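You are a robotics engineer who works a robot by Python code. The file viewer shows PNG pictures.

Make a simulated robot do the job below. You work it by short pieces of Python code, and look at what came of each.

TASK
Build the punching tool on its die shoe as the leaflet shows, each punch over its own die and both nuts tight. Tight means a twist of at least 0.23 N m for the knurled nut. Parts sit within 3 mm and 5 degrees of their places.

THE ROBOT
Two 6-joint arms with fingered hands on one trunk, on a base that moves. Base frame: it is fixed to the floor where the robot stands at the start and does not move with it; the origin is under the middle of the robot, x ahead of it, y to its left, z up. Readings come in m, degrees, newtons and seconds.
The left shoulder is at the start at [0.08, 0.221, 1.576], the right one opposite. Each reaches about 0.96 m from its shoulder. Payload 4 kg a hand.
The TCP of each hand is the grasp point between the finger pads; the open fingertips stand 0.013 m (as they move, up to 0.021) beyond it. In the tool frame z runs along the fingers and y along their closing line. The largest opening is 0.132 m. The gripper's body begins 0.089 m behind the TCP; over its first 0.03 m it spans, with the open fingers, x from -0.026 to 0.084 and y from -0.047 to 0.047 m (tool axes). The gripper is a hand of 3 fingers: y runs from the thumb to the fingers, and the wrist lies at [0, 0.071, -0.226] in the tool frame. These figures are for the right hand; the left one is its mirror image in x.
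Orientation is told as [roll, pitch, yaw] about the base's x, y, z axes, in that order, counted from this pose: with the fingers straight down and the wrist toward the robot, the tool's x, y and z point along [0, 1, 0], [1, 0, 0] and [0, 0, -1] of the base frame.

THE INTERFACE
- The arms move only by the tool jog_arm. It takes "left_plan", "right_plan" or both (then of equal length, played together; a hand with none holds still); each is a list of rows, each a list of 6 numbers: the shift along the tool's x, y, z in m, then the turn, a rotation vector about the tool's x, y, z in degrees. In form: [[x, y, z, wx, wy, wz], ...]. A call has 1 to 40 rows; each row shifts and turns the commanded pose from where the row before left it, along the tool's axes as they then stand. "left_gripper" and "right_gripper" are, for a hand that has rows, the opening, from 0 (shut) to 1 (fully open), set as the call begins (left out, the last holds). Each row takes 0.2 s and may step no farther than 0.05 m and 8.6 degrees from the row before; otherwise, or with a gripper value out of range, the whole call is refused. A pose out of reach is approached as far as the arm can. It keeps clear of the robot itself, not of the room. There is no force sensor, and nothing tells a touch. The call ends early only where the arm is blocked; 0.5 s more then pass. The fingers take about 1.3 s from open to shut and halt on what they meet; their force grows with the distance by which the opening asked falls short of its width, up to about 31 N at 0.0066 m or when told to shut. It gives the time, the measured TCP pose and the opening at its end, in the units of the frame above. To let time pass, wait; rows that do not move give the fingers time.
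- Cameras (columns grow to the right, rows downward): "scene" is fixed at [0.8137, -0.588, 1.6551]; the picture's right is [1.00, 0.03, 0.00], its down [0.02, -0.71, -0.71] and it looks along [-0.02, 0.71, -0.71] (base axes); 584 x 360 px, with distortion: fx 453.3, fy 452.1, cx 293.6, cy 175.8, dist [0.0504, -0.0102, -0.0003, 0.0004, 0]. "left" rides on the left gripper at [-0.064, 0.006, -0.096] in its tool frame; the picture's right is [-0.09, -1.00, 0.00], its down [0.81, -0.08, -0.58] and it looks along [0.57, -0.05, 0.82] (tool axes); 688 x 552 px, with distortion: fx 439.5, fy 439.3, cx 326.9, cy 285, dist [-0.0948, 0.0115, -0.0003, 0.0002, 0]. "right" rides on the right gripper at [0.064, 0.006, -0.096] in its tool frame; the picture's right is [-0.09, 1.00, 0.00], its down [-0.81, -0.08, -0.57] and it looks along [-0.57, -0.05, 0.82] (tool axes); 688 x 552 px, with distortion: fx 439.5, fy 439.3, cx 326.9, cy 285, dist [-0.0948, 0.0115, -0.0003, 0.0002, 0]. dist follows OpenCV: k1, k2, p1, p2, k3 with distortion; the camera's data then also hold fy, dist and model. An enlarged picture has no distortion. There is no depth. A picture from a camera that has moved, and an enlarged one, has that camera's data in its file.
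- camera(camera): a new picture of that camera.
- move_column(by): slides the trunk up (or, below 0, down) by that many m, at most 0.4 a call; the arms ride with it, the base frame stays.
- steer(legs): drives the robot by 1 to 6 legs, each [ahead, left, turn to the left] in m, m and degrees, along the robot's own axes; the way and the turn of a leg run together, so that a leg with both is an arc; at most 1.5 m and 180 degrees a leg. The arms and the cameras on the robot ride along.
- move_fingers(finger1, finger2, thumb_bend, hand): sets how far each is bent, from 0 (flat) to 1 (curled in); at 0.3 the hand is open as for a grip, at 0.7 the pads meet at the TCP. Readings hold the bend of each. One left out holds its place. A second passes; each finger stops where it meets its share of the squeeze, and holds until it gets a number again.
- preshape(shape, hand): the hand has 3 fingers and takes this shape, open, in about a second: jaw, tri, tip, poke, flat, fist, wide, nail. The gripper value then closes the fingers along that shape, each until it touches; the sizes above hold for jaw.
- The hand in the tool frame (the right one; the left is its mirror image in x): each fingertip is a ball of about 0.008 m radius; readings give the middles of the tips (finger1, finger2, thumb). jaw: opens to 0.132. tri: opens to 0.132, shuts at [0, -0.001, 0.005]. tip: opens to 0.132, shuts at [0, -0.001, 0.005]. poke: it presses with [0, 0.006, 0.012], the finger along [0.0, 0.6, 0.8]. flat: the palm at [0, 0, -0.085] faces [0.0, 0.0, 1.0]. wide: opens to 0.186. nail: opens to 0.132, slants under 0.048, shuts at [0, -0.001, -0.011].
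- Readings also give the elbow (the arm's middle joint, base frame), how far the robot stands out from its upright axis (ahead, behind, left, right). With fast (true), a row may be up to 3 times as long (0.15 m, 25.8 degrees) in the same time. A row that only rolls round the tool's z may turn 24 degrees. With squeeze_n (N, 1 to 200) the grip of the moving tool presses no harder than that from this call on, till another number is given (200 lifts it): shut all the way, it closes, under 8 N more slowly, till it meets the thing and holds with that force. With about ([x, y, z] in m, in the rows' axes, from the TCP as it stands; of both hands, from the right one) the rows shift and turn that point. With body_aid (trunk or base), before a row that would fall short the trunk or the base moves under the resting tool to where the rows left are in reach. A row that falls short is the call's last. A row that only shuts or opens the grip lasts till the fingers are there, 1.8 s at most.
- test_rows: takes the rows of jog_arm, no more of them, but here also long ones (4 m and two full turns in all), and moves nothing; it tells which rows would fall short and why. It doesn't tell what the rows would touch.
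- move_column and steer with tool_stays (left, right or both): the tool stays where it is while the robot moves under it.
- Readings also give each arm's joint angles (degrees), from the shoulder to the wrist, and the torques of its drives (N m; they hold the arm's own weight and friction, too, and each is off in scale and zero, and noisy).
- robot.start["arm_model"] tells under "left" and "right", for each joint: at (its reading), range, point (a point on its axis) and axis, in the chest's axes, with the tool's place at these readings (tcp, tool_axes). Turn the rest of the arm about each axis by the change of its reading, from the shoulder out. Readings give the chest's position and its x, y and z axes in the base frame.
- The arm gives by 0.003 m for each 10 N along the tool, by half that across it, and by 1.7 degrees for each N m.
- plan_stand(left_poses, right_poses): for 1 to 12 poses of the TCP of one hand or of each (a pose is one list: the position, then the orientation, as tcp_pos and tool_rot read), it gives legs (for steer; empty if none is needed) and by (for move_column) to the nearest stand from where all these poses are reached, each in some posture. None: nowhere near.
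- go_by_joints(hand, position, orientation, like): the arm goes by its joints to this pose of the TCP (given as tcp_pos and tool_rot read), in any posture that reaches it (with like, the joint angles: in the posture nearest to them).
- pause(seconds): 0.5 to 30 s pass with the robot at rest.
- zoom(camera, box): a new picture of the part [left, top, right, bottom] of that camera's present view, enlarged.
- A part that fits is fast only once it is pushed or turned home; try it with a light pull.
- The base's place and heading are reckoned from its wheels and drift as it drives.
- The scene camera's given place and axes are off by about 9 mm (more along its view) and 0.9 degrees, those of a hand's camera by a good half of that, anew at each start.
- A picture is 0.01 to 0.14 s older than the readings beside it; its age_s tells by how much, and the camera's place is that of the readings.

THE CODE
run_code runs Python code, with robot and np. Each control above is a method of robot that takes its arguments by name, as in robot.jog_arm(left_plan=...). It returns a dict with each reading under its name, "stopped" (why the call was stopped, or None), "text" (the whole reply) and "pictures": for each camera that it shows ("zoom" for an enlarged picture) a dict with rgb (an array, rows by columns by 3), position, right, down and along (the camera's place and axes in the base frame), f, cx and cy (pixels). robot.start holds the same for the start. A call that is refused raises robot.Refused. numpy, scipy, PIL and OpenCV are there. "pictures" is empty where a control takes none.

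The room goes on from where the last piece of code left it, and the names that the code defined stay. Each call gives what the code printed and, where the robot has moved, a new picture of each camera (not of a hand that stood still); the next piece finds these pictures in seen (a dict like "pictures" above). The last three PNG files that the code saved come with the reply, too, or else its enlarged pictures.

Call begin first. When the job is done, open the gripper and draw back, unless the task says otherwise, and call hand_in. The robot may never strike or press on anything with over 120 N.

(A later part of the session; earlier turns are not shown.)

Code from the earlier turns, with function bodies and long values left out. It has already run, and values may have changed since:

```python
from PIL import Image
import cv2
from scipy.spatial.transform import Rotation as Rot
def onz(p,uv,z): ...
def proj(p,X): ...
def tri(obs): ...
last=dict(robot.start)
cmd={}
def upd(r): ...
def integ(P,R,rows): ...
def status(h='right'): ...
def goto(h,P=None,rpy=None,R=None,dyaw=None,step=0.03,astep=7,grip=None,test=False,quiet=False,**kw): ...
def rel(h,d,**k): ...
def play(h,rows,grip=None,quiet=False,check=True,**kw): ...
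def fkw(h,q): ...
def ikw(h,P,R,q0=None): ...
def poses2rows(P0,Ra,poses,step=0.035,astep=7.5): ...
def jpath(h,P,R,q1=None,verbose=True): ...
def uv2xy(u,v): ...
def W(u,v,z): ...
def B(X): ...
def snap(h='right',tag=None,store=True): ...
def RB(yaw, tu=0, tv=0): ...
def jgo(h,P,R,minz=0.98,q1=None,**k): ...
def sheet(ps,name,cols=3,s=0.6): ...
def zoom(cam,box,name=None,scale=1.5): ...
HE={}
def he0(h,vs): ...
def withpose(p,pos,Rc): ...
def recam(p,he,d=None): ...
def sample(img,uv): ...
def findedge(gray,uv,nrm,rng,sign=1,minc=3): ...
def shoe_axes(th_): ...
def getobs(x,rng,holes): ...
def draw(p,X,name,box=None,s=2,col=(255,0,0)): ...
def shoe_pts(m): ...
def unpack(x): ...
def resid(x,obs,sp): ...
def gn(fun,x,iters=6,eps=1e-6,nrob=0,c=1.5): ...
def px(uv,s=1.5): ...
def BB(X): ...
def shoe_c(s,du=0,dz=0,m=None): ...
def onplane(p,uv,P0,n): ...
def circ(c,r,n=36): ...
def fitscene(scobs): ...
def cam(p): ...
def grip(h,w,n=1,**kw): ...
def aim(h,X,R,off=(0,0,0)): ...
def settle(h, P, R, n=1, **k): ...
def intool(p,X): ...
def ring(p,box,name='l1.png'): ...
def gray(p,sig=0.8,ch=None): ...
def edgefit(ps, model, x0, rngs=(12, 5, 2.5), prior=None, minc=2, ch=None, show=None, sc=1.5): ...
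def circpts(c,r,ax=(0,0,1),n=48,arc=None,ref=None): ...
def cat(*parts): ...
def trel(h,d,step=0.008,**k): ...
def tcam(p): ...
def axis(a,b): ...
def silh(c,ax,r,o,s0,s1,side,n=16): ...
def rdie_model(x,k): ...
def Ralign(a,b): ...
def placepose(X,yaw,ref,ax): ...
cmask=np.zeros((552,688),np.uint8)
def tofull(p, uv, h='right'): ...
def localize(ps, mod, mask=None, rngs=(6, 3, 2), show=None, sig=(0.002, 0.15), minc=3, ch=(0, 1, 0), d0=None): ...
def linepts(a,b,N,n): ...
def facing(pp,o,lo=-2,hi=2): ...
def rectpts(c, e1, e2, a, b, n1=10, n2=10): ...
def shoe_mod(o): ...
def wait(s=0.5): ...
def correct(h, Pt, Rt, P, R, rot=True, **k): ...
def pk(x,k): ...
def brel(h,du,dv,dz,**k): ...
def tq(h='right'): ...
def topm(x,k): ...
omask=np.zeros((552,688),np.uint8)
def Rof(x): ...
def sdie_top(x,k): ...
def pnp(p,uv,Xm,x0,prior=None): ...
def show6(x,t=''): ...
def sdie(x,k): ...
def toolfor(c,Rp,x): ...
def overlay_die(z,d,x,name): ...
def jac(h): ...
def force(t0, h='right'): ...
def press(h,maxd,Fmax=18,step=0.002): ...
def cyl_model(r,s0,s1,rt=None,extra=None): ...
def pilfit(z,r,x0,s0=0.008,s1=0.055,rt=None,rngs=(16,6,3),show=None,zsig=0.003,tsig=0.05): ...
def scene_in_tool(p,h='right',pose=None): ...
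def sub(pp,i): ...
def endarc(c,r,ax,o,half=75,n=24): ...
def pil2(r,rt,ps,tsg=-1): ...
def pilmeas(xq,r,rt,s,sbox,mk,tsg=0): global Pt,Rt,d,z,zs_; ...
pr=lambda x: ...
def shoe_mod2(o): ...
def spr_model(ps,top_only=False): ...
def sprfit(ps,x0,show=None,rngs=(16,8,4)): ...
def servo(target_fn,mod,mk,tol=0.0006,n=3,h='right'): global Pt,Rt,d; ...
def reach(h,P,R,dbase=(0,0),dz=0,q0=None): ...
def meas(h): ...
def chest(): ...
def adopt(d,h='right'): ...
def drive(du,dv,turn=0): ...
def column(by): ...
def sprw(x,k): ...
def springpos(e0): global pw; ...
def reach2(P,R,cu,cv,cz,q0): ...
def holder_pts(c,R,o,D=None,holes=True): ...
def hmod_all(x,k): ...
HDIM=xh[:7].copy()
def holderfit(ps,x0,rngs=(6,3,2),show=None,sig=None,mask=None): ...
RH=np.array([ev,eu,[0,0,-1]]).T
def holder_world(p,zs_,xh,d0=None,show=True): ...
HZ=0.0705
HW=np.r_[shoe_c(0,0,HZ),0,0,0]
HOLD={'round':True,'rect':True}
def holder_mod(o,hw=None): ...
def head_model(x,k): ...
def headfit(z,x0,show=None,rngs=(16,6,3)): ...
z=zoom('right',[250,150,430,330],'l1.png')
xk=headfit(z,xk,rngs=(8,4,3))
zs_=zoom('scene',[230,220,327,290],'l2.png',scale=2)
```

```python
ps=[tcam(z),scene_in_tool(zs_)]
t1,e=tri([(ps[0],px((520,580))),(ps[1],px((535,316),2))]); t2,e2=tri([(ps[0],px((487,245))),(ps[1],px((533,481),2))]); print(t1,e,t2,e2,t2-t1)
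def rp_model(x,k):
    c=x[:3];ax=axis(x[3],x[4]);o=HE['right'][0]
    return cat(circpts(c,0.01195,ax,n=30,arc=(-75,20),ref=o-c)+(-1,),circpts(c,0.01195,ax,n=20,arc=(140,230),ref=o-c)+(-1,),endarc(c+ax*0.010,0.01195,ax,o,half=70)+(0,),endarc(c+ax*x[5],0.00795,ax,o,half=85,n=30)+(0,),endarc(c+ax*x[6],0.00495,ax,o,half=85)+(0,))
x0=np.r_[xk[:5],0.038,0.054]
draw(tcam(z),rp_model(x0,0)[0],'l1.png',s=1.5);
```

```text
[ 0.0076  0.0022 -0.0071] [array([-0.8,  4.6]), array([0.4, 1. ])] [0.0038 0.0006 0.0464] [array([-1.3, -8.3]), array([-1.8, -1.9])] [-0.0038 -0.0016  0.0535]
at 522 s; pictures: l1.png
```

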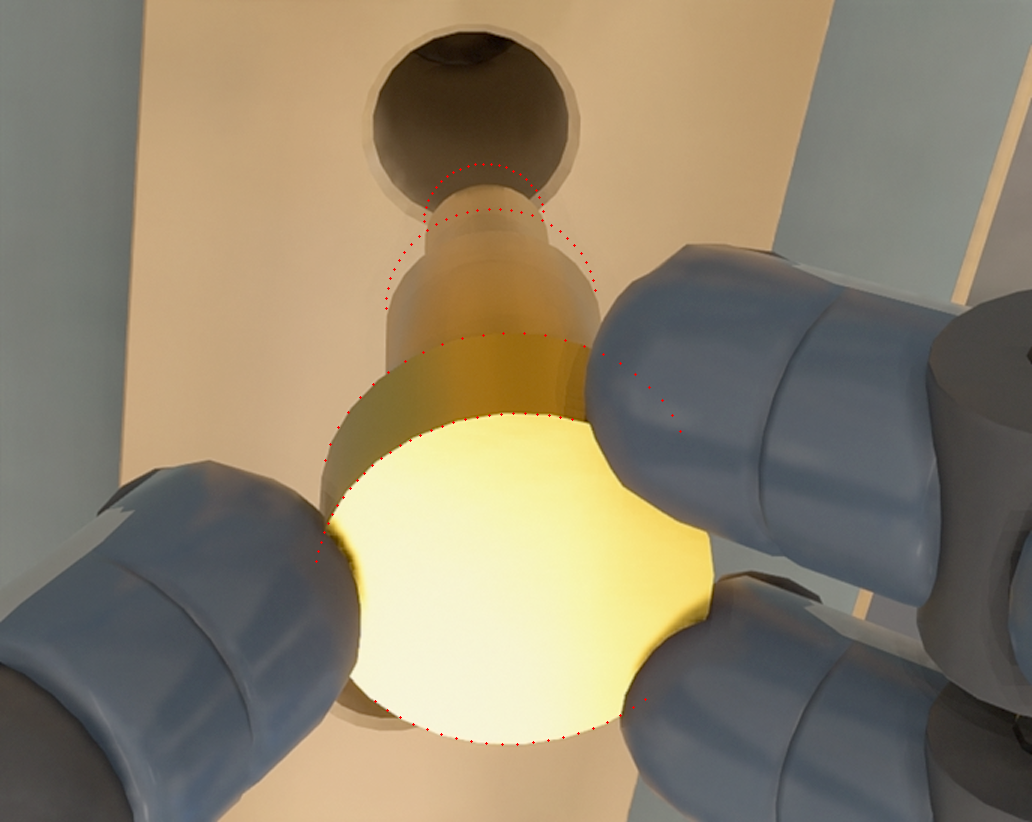

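```python
Ptop=meas('right')[0]+meas('right')[1]@xk[:3]; Ptop=onz(cam(zs_),[px((535,316),2)],Ptop[2])[0]
for L in (0.048,0.050,0.052): print(L,(proj(cam(zs_),Ptop-[0,0,L])[0]+.5)*2)
def rpfit(z,x0,show=None,rngs=(8,4,2.5)):
    pr=lambda x:np.r_[(x[:3]-x0[:3])/0.005,(x[3:5]-x0[3:5])/0.05,(x[5]-0.034)/0.001,(x[6]-0.050)/0.0007]
    x=edgefit([tcam(z)],rp_model,x0,rngs=rngs,prior=pr,ch=(0.6,0.3,-0.4),minc=1.5,show=show); print(np.round(x[:3]*1000,2),np.round(np.degrees(x[3:5]),2),np.round(x[5:]*1000,1)); return x
xr=rpfit(z,np.r_[xk[:5],0.034,0.050])
ax=axis(xr[3],xr[4]); ref=xr[:3]+ax*0.034
goto('right',W(0.60,-0.45,1.05),R=RB(-160),step=0.02)
P,R=placepose(shoe_c(.04,0,HZ+0.062),-150,ref,ax); print(B(P)); goto('right',P,R=R,step=0.02)
P,R=placepose(shoe_c(.04,0,HZ+0.024),-150,ref,ax); goto('right',P,R=R,step=0.01); wait(1)
p=snap(); z=zoom('right',[250,150,430,330]); zs_=zoom('scene',[160,80,257,160],'l3.png',scale=2)
mk=cmask.copy(); cv2.rectangle(mk,(295,185),(390,320),1,-1)
Pt,Rt,d=localize([p],holder_mod,mk,rngs=(10,5,3,2),sig=(0.004,0.25),show=['l2.png'])
xr=rpfit(z,xr); ax=axis(xr[3],xr[4]); ref=xr[:3]+ax*0.034
print('shank end rel hole',B(Pt+Rt@ref-shoe_c(.04,0,HZ))*1000,np.degrees(B(Rt@ax))[:2])
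draw(tcam(z),np.r_[rp_model(xr,0)[0],(circpts(shoe_c(.04,0,HZ),HDIM[3])[0]-Pt)@Rt],'l1.png',s=1.5);
```

```text
0.048 [542.2166 469.977 ]
0.05 [542.485  476.1117]
0.052 [542.7526 482.2264]
  fit n=103 med=0.16px inl=1.00
[0.03 1.54 3.79] [-0.41 -1.32] [34.2 49.8]
t=523.7 right P=[ 0.7476 -0.0417  1.0491] rpy=[   0.     0.2 -126.5] err_mm=[-1.1  2.4 -0.9] errdeg=[ 0.2 -0.1  0.1] w=0.0165 q=[  55   20    0   96   40 -101  117]
[ 0.6447 -0.0759  1.0499]
t=528.6 right P=[0.5779 0.2936 1.0513] rpy=[   0.1   -1.  -116.3] err_mm=[-1.6  1.   1.4] errdeg=[0.4 0.1 0.3] w=0.0166 q=[  6  -3   0 126  22 -90 150]
t=529.8 right P=[0.5794 0.2939 1.0118] rpy=[   0.1   -1.  -116.3] err_mm=[-0.1  1.3 -0.1] errdeg=[0.4 0.1 0.3] w=0.0166 q=[  6  -5   0 121  22 -84 147]
  loc n=53 med=0.40 inl=0.87 d_mm=[ 0.77 -1.17  1.77] deg=[0.14 0.08 0.02] sd=[0.22 0.24 0.48]
  fit n=106 med=0.21px inl=0.99
[0.07 1.54 3.89] [-0.44 -1.04] [34.  49.8]
shank end rel hole [ 0.4506  0.1089 25.6804] [-0.1231  0.469 ]
at 531 s; pictures: scene, right, l3.png, l2.png, l1.png
```

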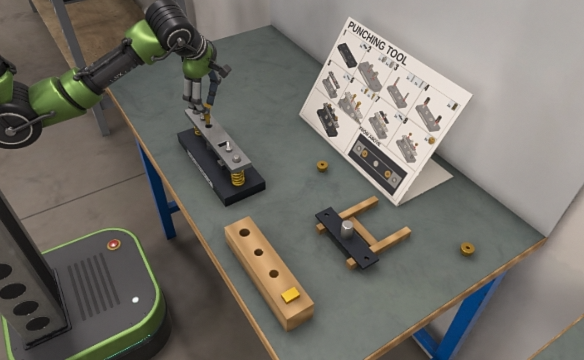

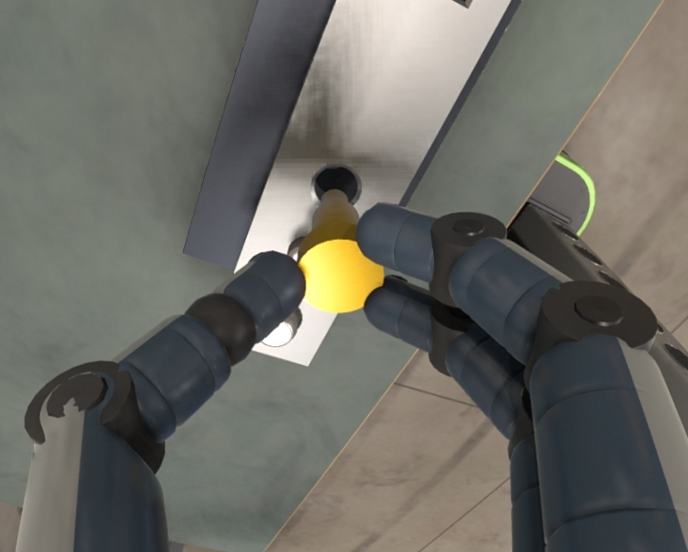

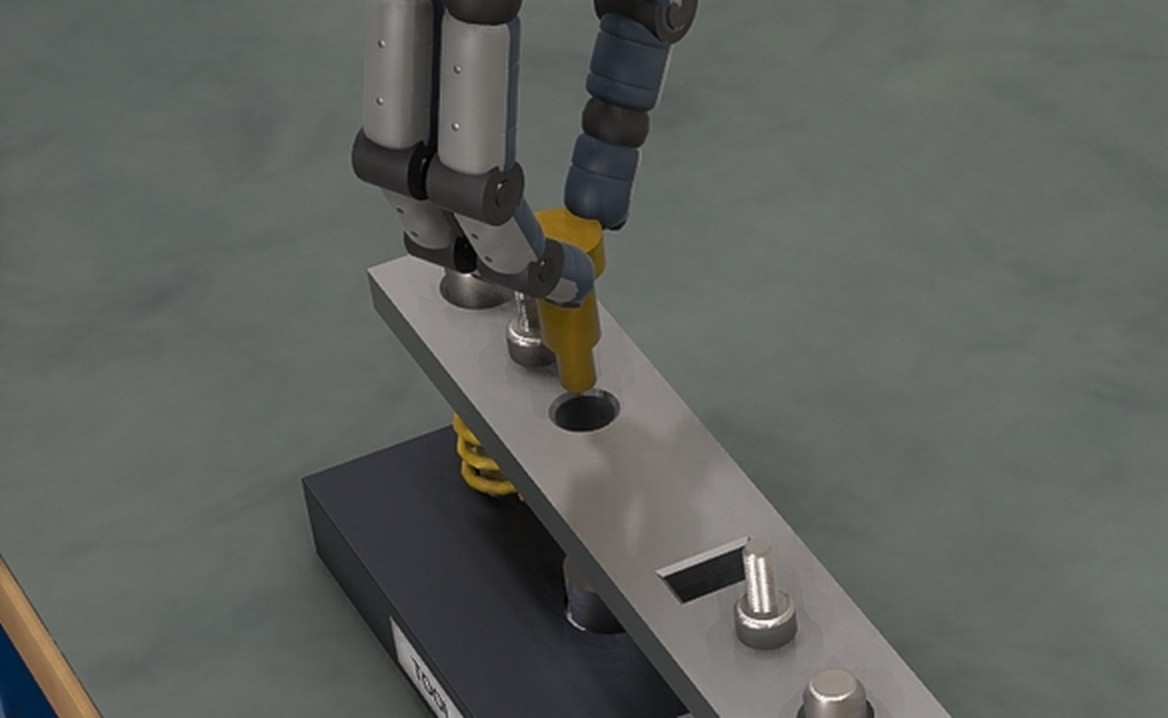

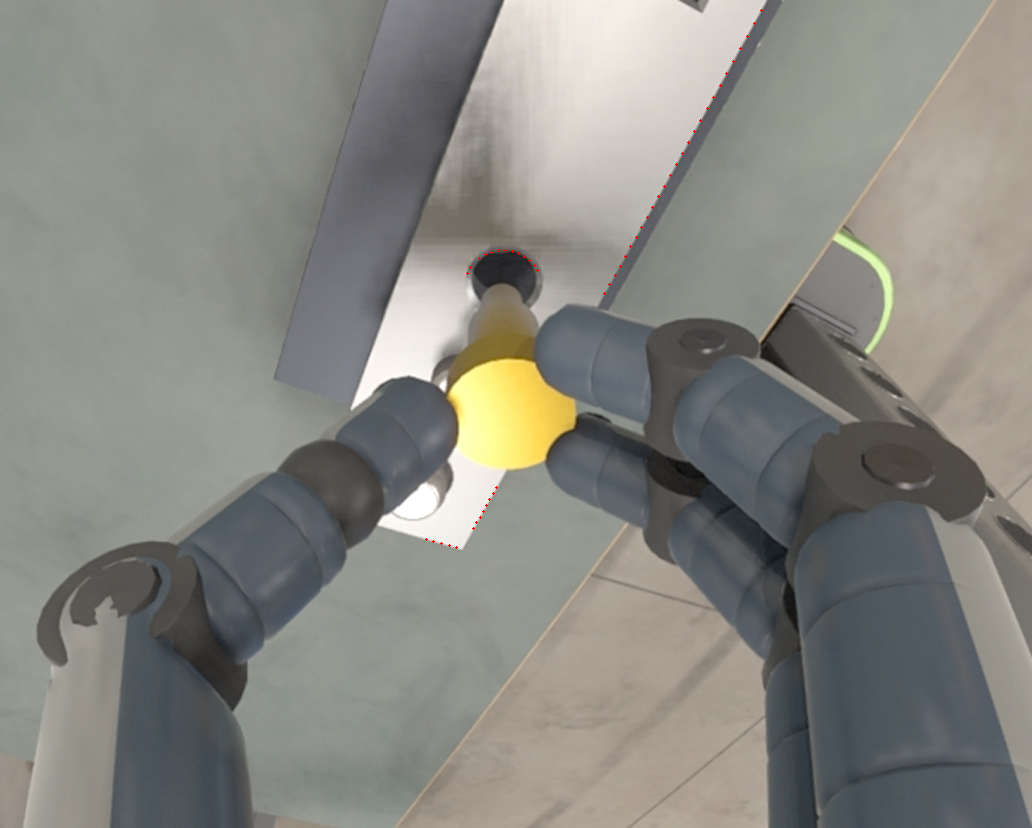

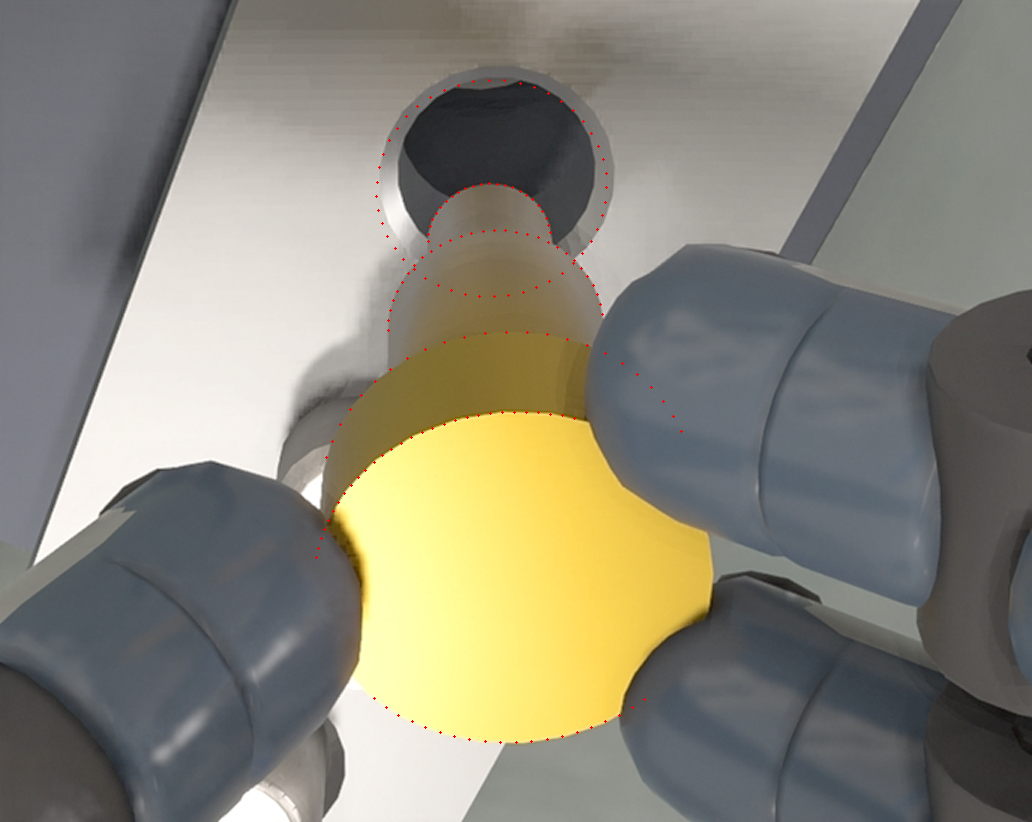

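```python
import inspect
status()
print(HOLD,HW,RH,HDIM,HZ,xr,ax,ref)
```

```text
t=530.8 right P=[0.5792 0.2939 1.0119] rpy=[   0.1   -1.  -116.3] err_mm=[-0.3  1.3  0. ] errdeg=[0.4 0.1 0.3] w=0.0166 q=[  6  -5   0 121  22 -84 147]
{'round': True, 'rect': True} [0.6019 0.2584 0.9501 0.     0.     0.    ] [[-0.5762  0.8173  0.    ]
 [ 0.8173  0.5762  0.    ]
 [ 0.      0.     -1.    ]] [0.264  0.0501 0.0118 0.0098 0.0098 0.0155 0.0276] 0.0705 [ 0.0001  0.0015  0.0039 -0.0076 -0.0181  0.034   0.0498] [-0.0076 -0.0181  0.9998] [-0.0002  0.0009  0.0379]
at 531 s; pictures: none, as the robot has not moved
```

```python
p=snap(); Image.fromarray(p['rgb']).resize((1032,828),Image.LANCZOS).save('a.png')
hc=shoe_c(.04,0,HZ); print(proj(cam(p),np.array([hc])))
uv=proj(cam(p),np.array([hc]))[0]
z=zoom('right',[uv[0]-70,uv[1]-70,uv[0]+70,uv[1]+42],'b.png',1.5)
print(z['rgb'].shape)
```

```text
[[336.2239 190.0544]]
(548, 688, 3)
at 531 s; pictures: a.png, b.png
```

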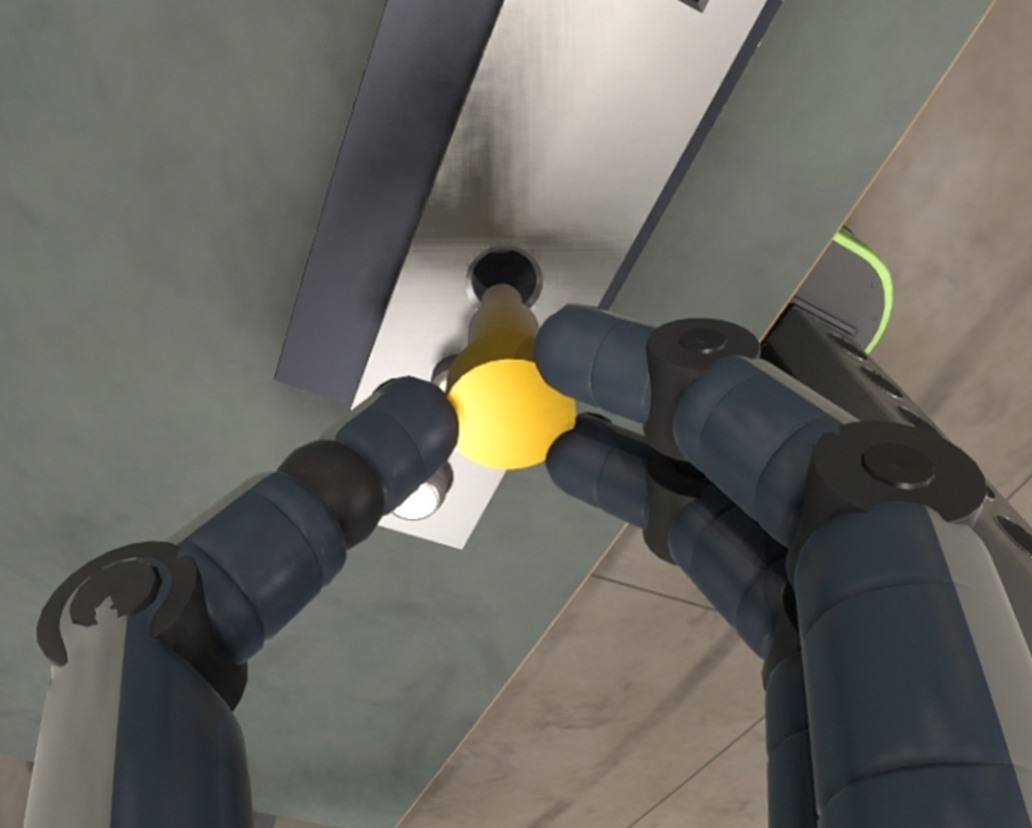

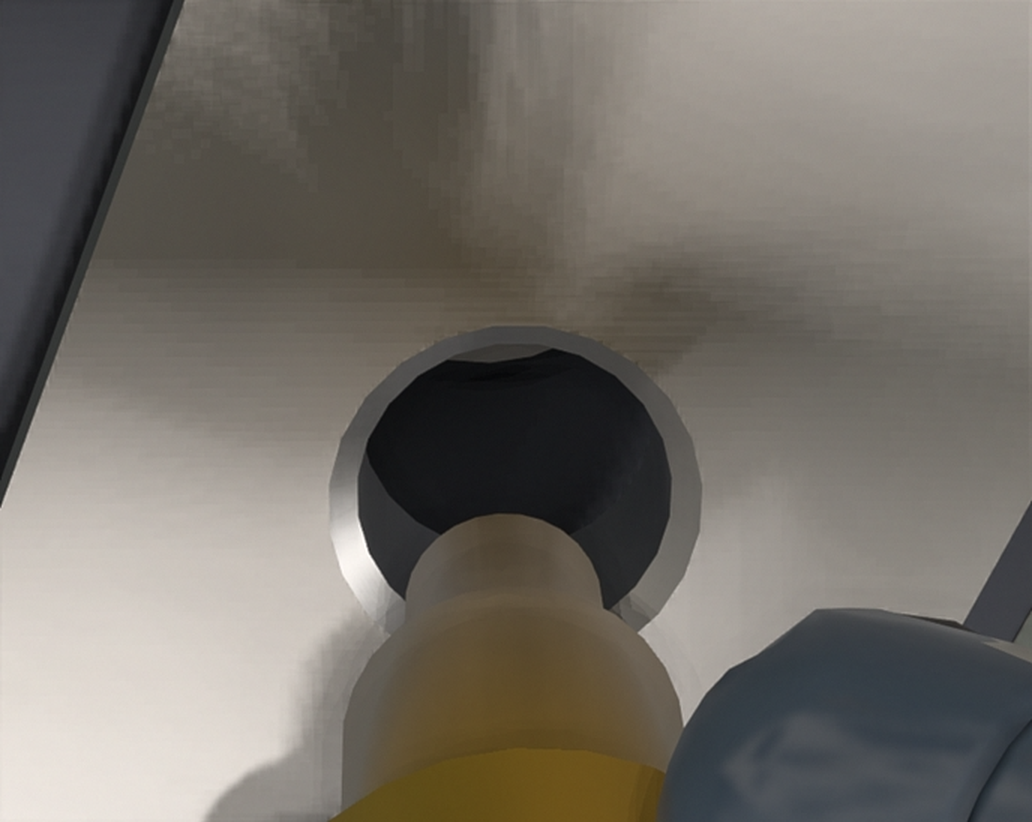

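```python
xr=rpfit(z,xr,show='c.png'); ax=axis(xr) if False else ax
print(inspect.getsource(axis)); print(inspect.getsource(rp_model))
c=cam(z)
pts=np.array([(330,492),(339,437),(372,385),(415,350),(478,329),(540,326),(600,343),(650,378),(690,432),(702,488),(697,545),(675,590),(337,545),(358,597)])/1.5
for dz in (-0.002,0,0.002):
    X=np.array([onz(c,u,shoe_c(0,0,HZ)[2]+dz) for u in pts])
    A=np.c_[2*X[:,:2],np.ones(len(X))]; s=np.linalg.lstsq(A,(X[:,:2]**2).sum(1),rcond=None)[0]; r=np.sqrt(s[2]+s[0]**2+s[1]**2)
    P,R=z['tcp']; a=R@axis(xr[3:5]) if False else R@np.r_[xr[3],xr[4],1]/np.linalg.norm(np.r_[xr[3],xr[4],1])
    se=P+R@xr[:3]+a*xr[5]
    print(dz,'r',r,'centre',s[:2],'shank end',se,'axis',a,'offset mm (hole-shank)',(s[:2]-se[:2])*1000, 'tool',R.T@np.r_[s[:2]-se[:2],0]*1000)
```

```text
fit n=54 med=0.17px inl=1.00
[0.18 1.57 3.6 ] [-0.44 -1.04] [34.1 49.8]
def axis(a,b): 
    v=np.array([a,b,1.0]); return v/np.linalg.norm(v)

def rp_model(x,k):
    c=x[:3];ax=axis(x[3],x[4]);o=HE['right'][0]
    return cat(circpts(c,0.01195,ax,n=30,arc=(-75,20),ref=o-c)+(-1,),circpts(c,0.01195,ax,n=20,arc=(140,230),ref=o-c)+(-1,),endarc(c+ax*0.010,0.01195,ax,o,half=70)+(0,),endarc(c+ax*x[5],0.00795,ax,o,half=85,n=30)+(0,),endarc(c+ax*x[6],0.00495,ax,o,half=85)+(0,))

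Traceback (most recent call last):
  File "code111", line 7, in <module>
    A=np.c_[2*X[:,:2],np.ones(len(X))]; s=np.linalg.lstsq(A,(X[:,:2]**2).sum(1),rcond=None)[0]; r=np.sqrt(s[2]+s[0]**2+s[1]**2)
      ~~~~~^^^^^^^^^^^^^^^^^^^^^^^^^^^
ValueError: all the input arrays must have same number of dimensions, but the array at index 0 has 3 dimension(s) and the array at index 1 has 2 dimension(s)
at 531 s; pictures: c.png
```

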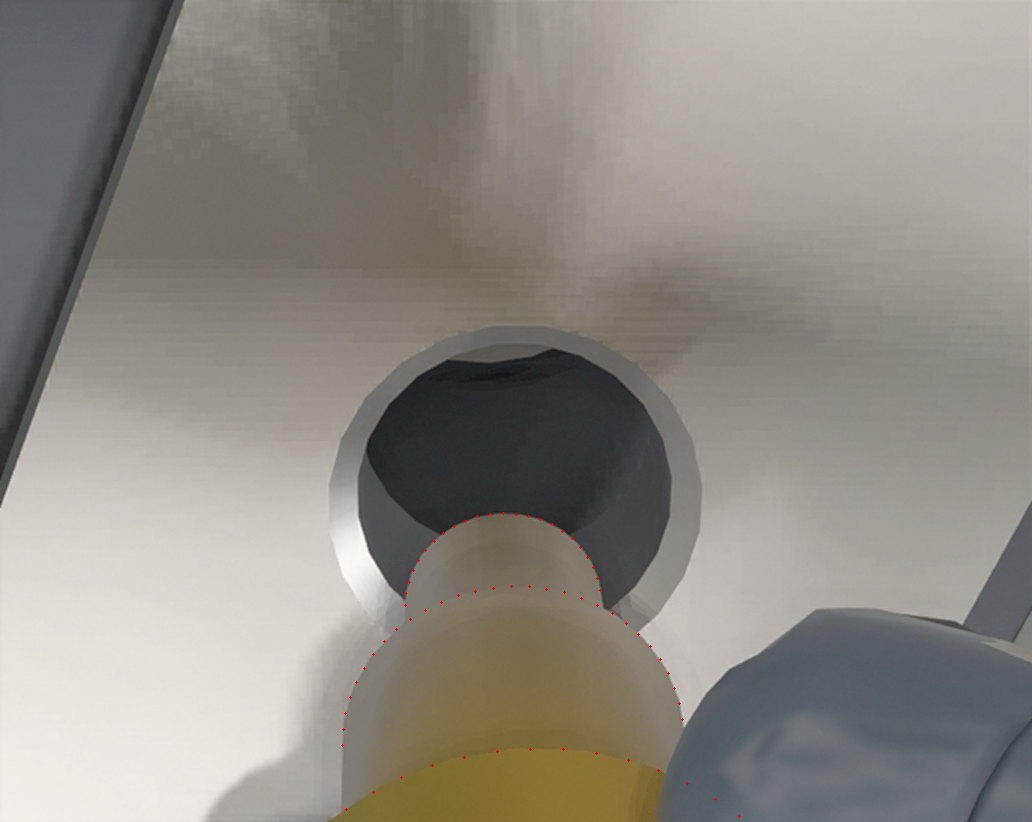

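```python
def circfit(X):
    A=np.c_[2*X[:,:2],np.ones(len(X))]; s=np.linalg.lstsq(A,(X[:,:2]**2).sum(1),rcond=None)[0]; return s[:2],np.sqrt(s[2]+s[0]**2+s[1]**2)
P,R=z['tcp']; a=R@axis(xr[3],xr[4]); se=P+R@xr[:3]+a*xr[5]
for dz in (-0.002,0,0.002):
    X=onz(c,pts,shoe_c(0,0,HZ)[2]+dz)
    s,r=circfit(X)
    print(dz,'r',r,'centre',s,'shank end',se,'axis',a,'offset mm (hole-shank)',(s[:2]-se[:2])*1000, 'tool',R.T@np.r_[s[:2]-se[:2],0]*1000)
Pt,Rt,d=localize([p],lambda o:facing(rectpts(HW[:3],*(Rof(HW)@RH).T[:2],HDIM[0],HDIM[1],90,18),o,0.03)+(-1,),cmask,show=['a.png'])
```

```text
-0.002 r 0.00993926321838488 centre [0.5787 0.2912] shank end [0.5785 0.2924 0.9742] axis [-0.0051  0.0033 -1.    ] offset mm (hole-shank) [ 0.1955 -1.2689] tool [0.7361 1.0518 0.0196]
0 r 0.009813590968013229 centre [0.5795 0.2908] shank end [0.5785 0.2924 0.9742] axis [-0.0051  0.0033 -1.    ] offset mm (hole-shank) [ 0.9484 -1.6481] tool [1.5791 1.0592 0.0212]
0.002 r 0.009687918717633349 centre [0.5802 0.2904] shank end [0.5785 0.2924 0.9742] axis [-0.0051  0.0033 -1.    ] offset mm (hole-shank) [ 1.7013 -2.0273] tool [2.4221 1.0666 0.0228]
  loc n=41 med=0.37 inl=1.00 d_mm=[-0.55 -0.06  0.43] deg=[0.02 0.02 0.07] sd=[1.19 0.84 1.41]
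at 531 s; pictures: a.png
```

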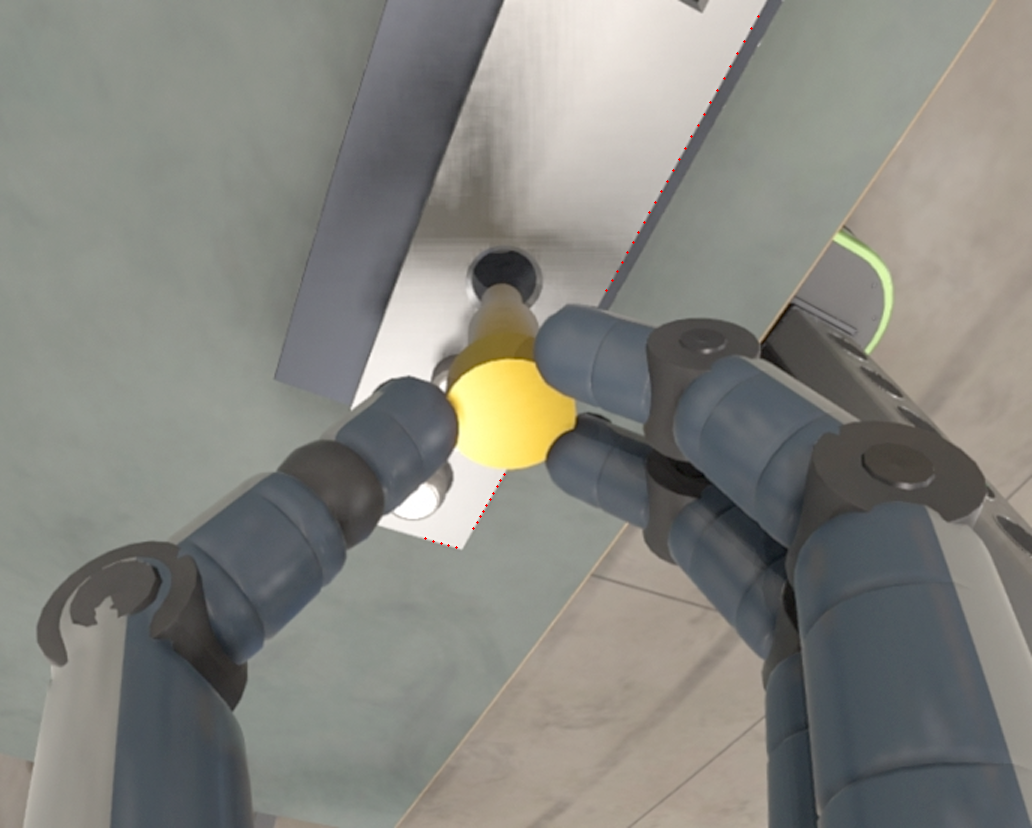

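```python
rel('right',[0.0008,-0.0012,0],quiet=True); wait(0.4)
print(meas('right')[0])
press('right',0.016,Fmax=8,step=0.004)
wait(0.5); p=snap(); uv=proj(cam(p),np.array([hc]))[0]
z=zoom('right',[uv[0]-70,uv[1]-60,uv[0]+70,uv[1]+52],'b.png',1.5); status()
```

```text
Traceback (most recent call last):
  File "code113", line 1, in <module>
    rel('right',[0.0008,-0.0012,0],quiet=True); wait(0.4)
                                                ~~~~^^^^^
  File "code34", line 23, in wait
    def wait(s=0.5): upd(robot.pause(seconds=s))
                         ~~~~~~~~~~~^^^^^^^^^^^
Refused: 0.4 is not a number from 0.5 to 30
at 531 s; pictures: scene
```

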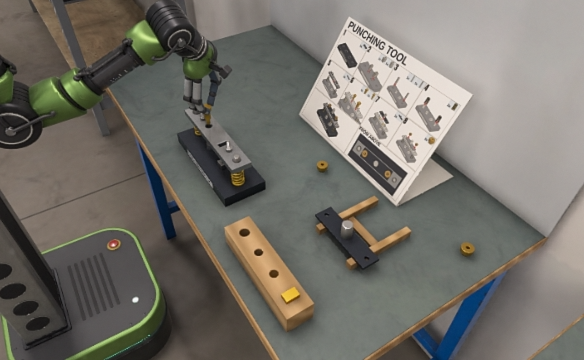

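```python
wait(0.5)
print(meas('right')[0])
press('right',0.016,Fmax=8,step=0.004)
wait(0.5); p=snap(); uv=proj(cam(p),np.array([hc]))[0]
z=zoom('right',[uv[0]-70,uv[1]-60,uv[0]+70,uv[1]+52],'b.png',1.5); status()
```

```text
[0.5807 0.2934 1.0137]
  d=4 z=1.0082 ez=0.3 F=[ 0.1  0.2 -1. ]
  d=8 z=1.0046 ez=0.7 F=[-0.1 -0.3 -0.4]
  d=12 z=1.0006 ez=0.7 F=[ 0.3  0.1 -0.5]
  d=16 z=0.9962 ez=0.3 F=[ 0.9  0.5 -2.7]
t=535.2 right P=[0.5795 0.2917 0.9964] rpy=[   0.1   -1.  -116.3] err_mm=[-0.8  0.3  0.5] errdeg=[0.4 0.1 0.3] w=0.0169 q=[  6  -6   0 119  23 -81 146]
at 535 s; pictures: scene, right, b.png
```

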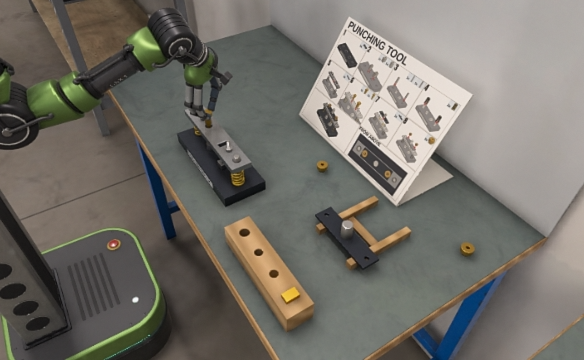

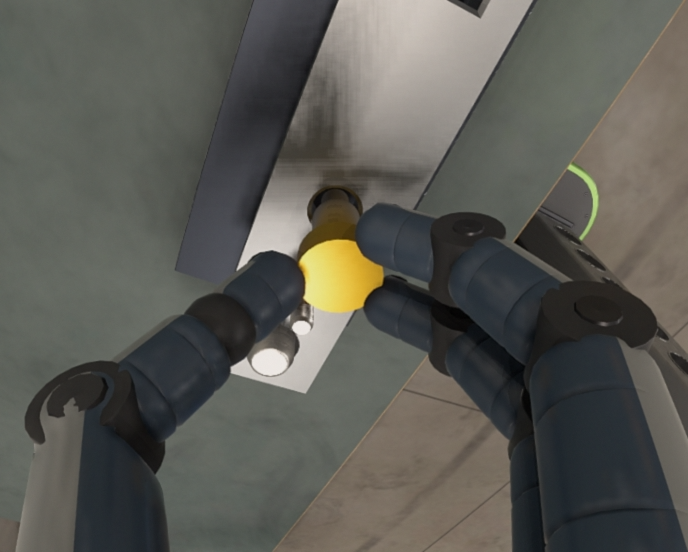

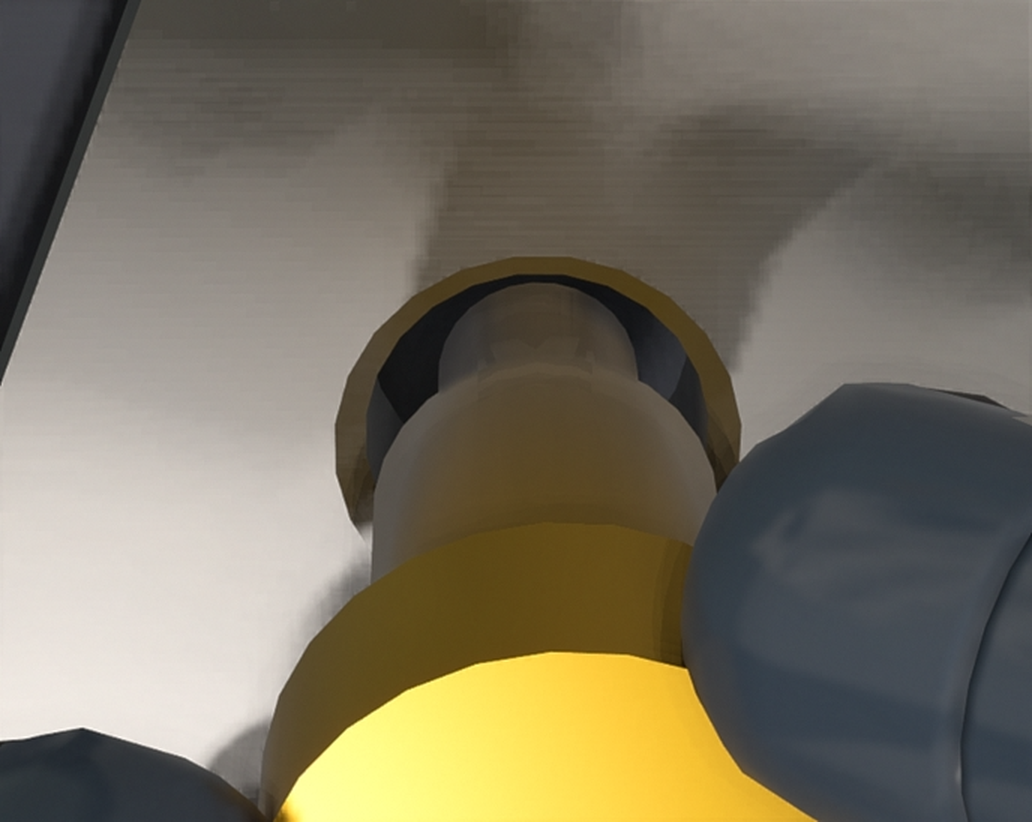

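```python
xr=rpfit(z,xr)
c=cam(z)
pts=np.array([(335,430),(346,378),(376,331),(419,292),(455,273),(510,259),(570,258),(630,272),(690,314),(728,372),(741,425),(338,475),(352,518)])/1.5
P,R=z['tcp']; a=R@axis(xr[3],xr[4]); se=P+R@xr[:3]+a*xr[5]
for dz in (-0.001,0,0.001):
    X=onz(c,pts,shoe_c(0,0,HZ)[2]+dz)
    s,r=circfit(X)
    print(dz,'r',r,'centre',s,'shank end',se,'axis',a,'offset mm (hole-shank)',(s[:2]-se[:2])*1000, 'tool',R.T@np.r_[s[:2]-se[:2],0]*1000)
```

```text
fit n=89 med=0.24px inl=0.97
[0.36 1.46 3.32] [-0.43 -0.62] [34.3 50. ]
-0.001 r 0.009925931760130773 centre [0.5779 0.2907] shank end [0.5789 0.29   0.9588] axis [-0.0081 -0.0033 -1.    ] offset mm (hole-shank) [-1.0104  0.6249] tool [-1.1825 -0.114  -0.0041]
0 r 0.00985587173294378 centre [0.5783 0.2904] shank end [0.5789 0.29   0.9588] axis [-0.0081 -0.0033 -1.    ] offset mm (hole-shank) [-0.5823  0.4013] tool [-0.6997 -0.1026 -0.003 ]
0.001 r 0.009785811705756105 centre [0.5788 0.2902] shank end [0.5789 0.29   0.9588] axis [-0.0081 -0.0033 -1.    ] offset mm (hole-shank) [-0.1542  0.1776] tool [-0.2168 -0.0912 -0.002 ]
at 535 s; pictures: none, as the robot has not moved
```

```python
press('right',0.028,Fmax=7,step=0.004)
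p=snap(); uv=proj(cam(p),np.array([hc]))[0]
z=zoom('right',[uv[0]-90,uv[1]-60,uv[0]+90,uv[1]+84],'b.png',1.5); status()
```

```text
d=4 z=0.9934 ez=1.5 F=[-0.4 -0.   0.9]
  d=8 z=0.9897 ez=1.8 F=[-0.6 -0.3  0.9]
  d=12 z=0.9859 ez=2.0 F=[-0.8 -0.3  2.1]
  d=16 z=0.9814 ez=1.5 F=[-0.3  0.6  0.4]
  d=20 z=0.9767 ez=0.8 F=[-0.9  0.3  1.3]
  d=24 z=0.9713 ez=-0.6 F=[-0.8 -0.1  1.5]
  d=28 z=0.9683 ez=0.4 F=[-0.5 -0.1  1.1]
t=539.6 right P=[0.5805 0.2924 0.9683] rpy=[   0.1   -1.  -116.3] err_mm=[0.2 1.  0.4] errdeg=[0.4 0.1 0.3] w=0.0167 q=[  6  -7   0 116  23 -77 144]
at 540 s; pictures: scene, right, b.png
```

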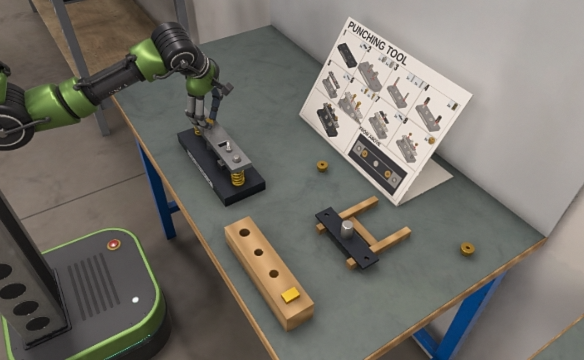

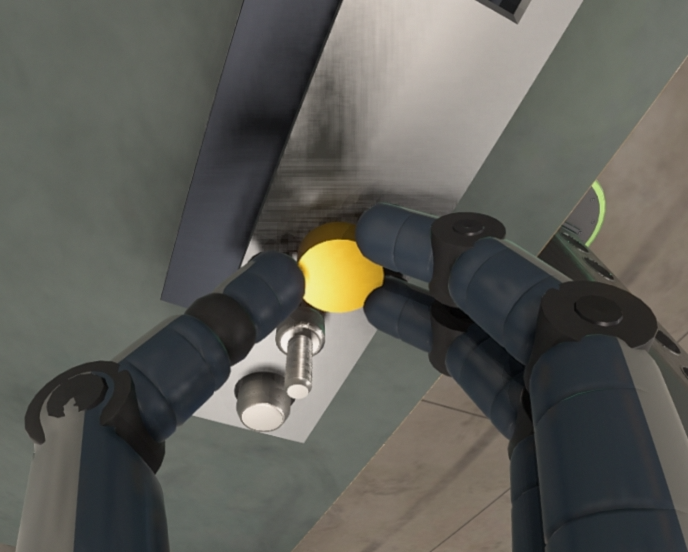

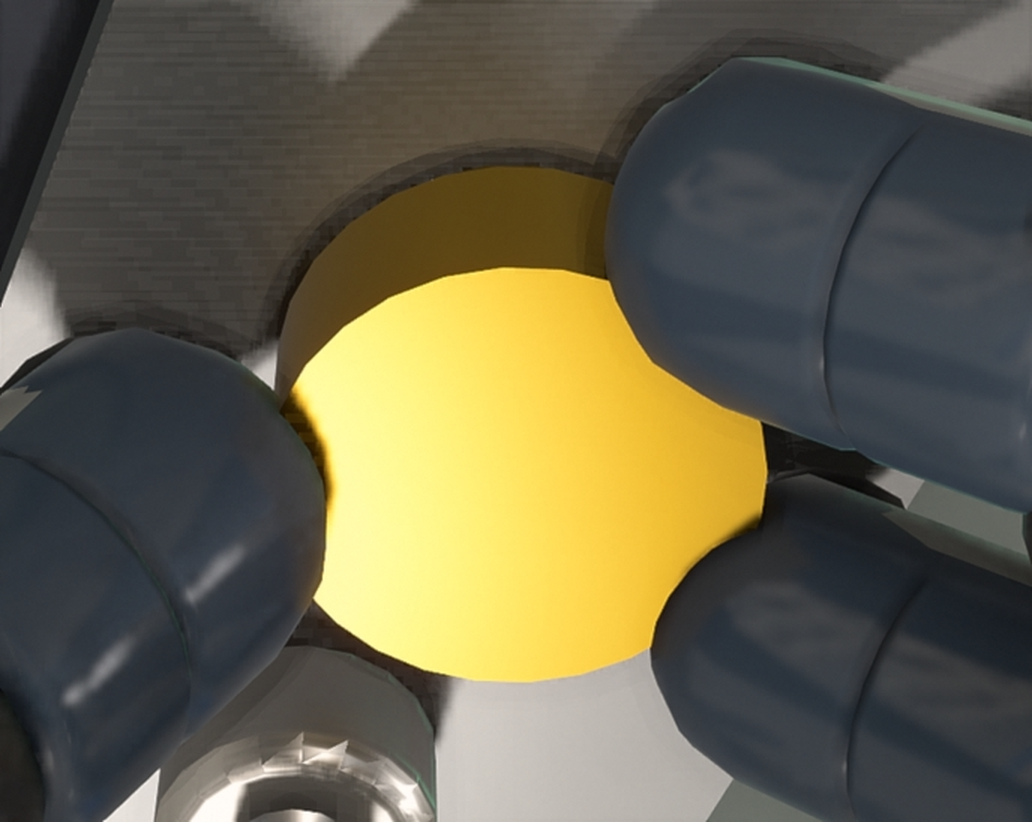

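```python
press('right',0.006,Fmax=3.5,step=0.0015)
grip('right',0.034,n=3)
wait(0.5)
p=snap(); Image.fromarray(p['rgb']).save('a.png')
rel('right',[0,0,0.06],quiet=True); HOLD['round']=False; status()
```

```text
d=2 z=0.9661 ez=-0.3 F=[ 0.3  0.1 -0. ]
  d=3 z=0.9650 ez=0.1 F=[-0.5 -0.1  0.8]
  d=5 z=0.9640 ez=0.6 F=[-1.1 -0.4  3.1]
  d=6 z=0.9640 ez=2.1 F=[ 0.2 -0.4  1.8]
w 0.0372 bend [0.63, 0.58, 0.58] tips [[0.0124, 0.0204, 0.0035], [-0.0121, 0.0281, 0.0047], [0.0003, -0.0266, 0.0031]]
t=544.7 right P=[0.5795 0.2923 1.0221] rpy=[   0.3   -1.1 -116.3] err_mm=[-0.8  0.9  0.2] errdeg=[0.2 0.  0.3] w=0.0327 q=[  6  -4   0 123  22 -86 147]
at 545 s; pictures: scene, right, a.png
```

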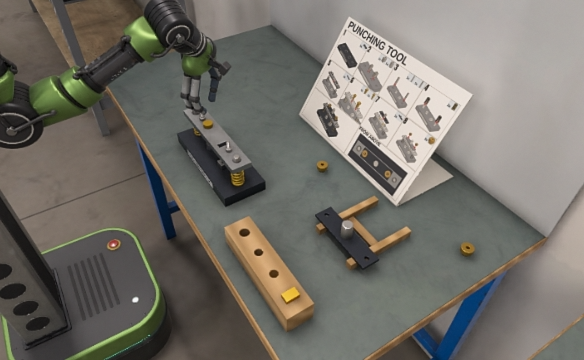

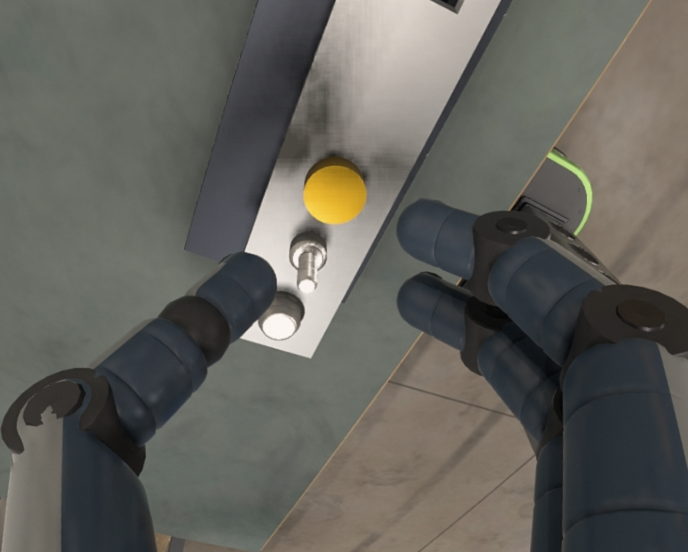

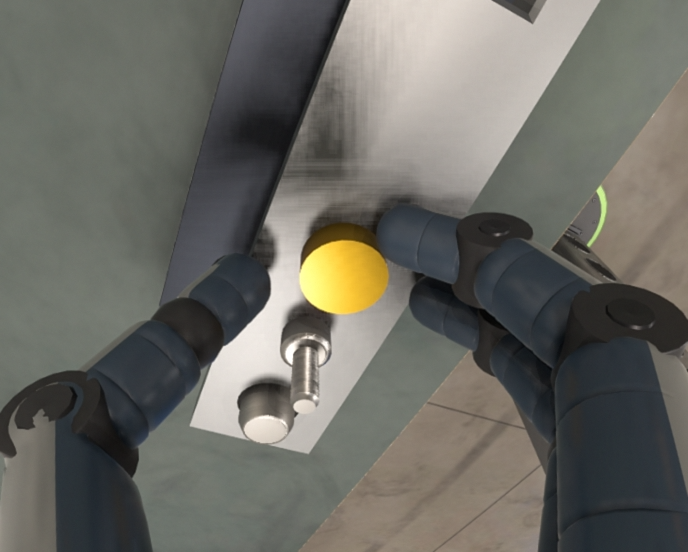

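```python
hr=shoe_c(-.04,0,HZ)
goto('right',np.r_[hr[:2],1.02],R=RB(-178.3)); wait(0.6)
ph=snap(); uv=proj(cam(ph),np.array([hr]))[0]
zh=zoom('right',[uv[0]-60,uv[1]-48,uv[0]+60,uv[1]+48],'b.png',1.5); status()
Pt,Rt,d=localize([ph],holder_mod,omask,show=['a.png'])
```

```text
t=546.2 right P=[0.6247 0.2244 1.0205] rpy=[  -0.2    0.1 -144.7] err_mm=[-0.2 -1.3  0.5] errdeg=[0.2 0.  0.2] w=0.0332 q=[ 16  -5   0 122  12 -79 164]
t=546.8 right P=[0.6257 0.2249 1.0205] rpy=[   0.     0.1 -144.6] err_mm=[ 0.8 -0.8  0.5] errdeg=[ 0.1 -0.1  0.3] w=0.0332 q=[ 16  -5   0 122  12 -79 164]
  loc n=220 med=0.47 inl=0.98 d_mm=[ 0.4   1.7  -0.08] deg=[-0.1  -0.03 -0.71] sd=[0.14 0.1  0.09]
at 547 s; pictures: scene, right, b.png, a.png
```

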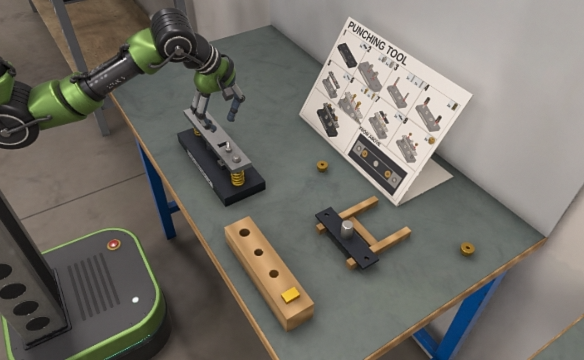

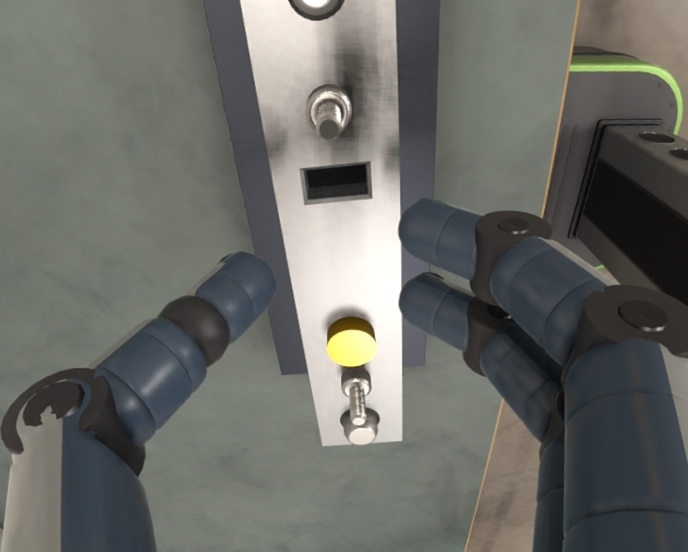

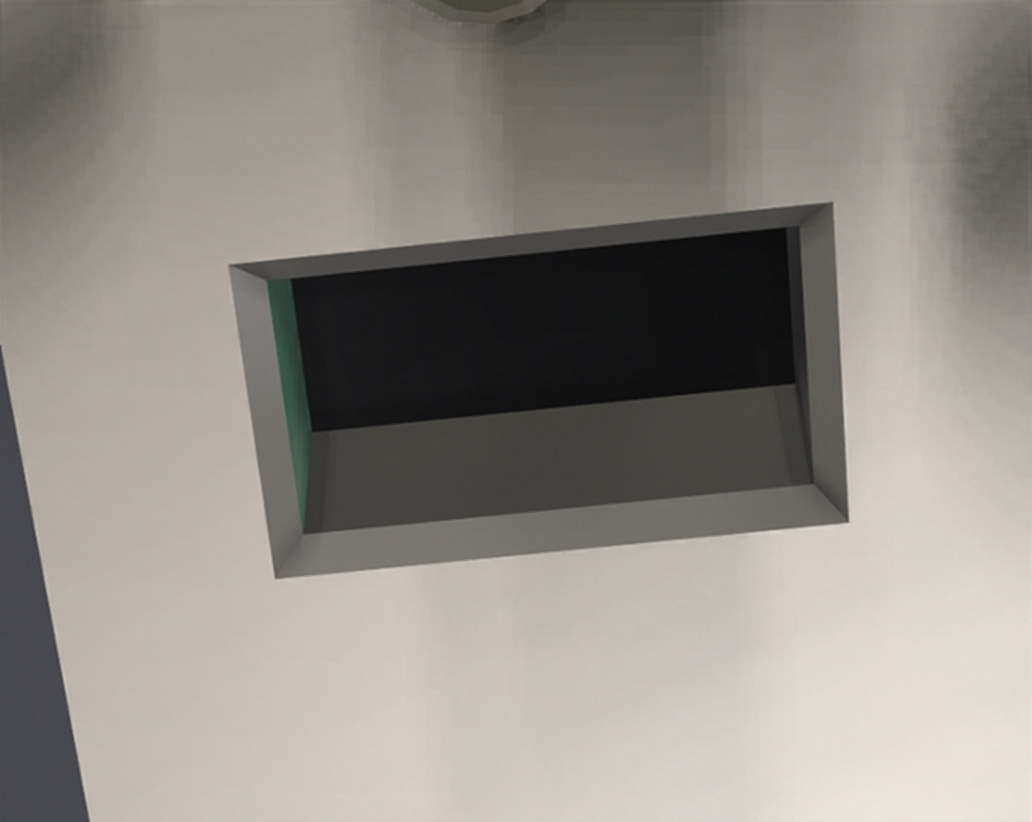

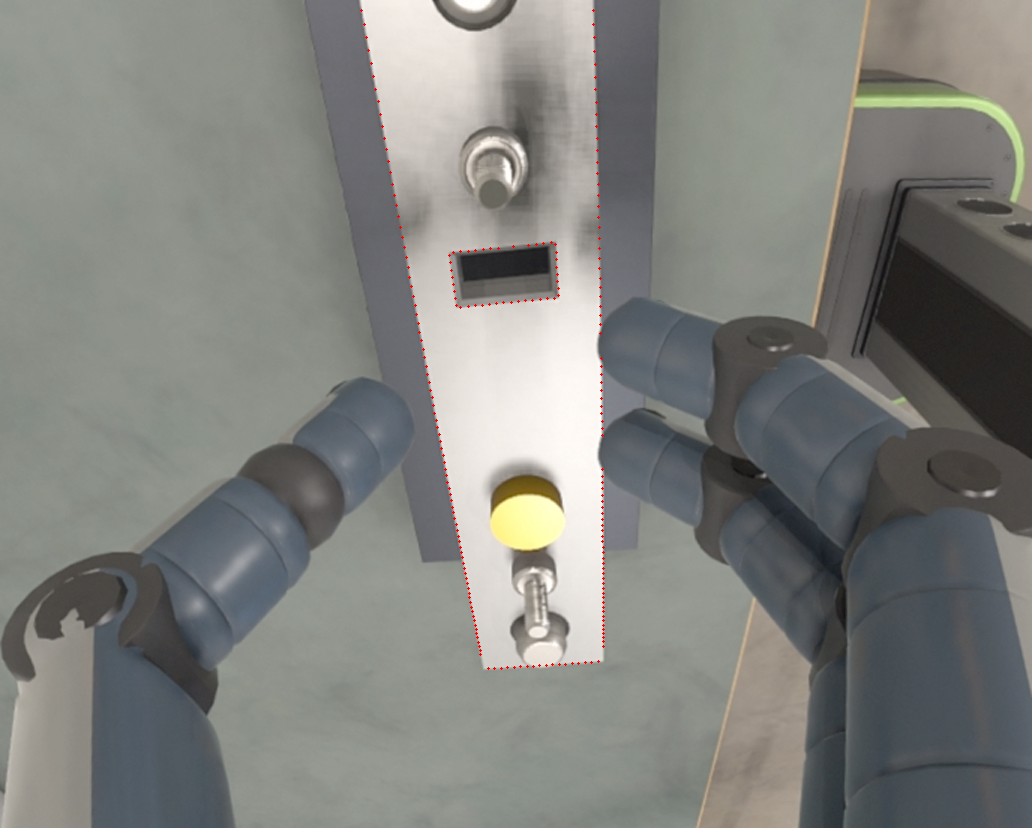

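```python
dH=d.copy()
goto('right',np.r_[hr[:2],1.04],quiet=True)
RP=W(0.587,-0.565,0.910)
goto('right',np.r_[RP[:2],1.04],R=RB(-177),grip=0.046/0.132,quiet=True)
goto('right',np.r_[RP[:2],0.965]); wait(0.6)
p1=snap(); uv=proj(cam(p1),np.array([RP]))[0]
z1=zoom('right',[uv[0]-75,uv[1]-60,uv[0]+75,uv[1]+60],'b.png',1.5); status()
```

```text
t=552.8 right P=[ 0.8027 -0.1467  0.9636] rpy=[  -0.3   -0.1 -143.2] err_mm=[ 1.4  0.5 -1.4] errdeg=[0.2 0.3 0.4] w=0.0448 q=[ 62  30   0  66  37 -80 113]
t=553.4 right P=[ 0.8026 -0.1463  0.9637] rpy=[  -0.3   -0.1 -143.2] err_mm=[ 1.3  0.9 -1.3] errdeg=[0.2 0.3 0.4] w=0.0448 q=[ 62  30   0  66  37 -80 113]
at 553 s; pictures: scene, right, b.png
```

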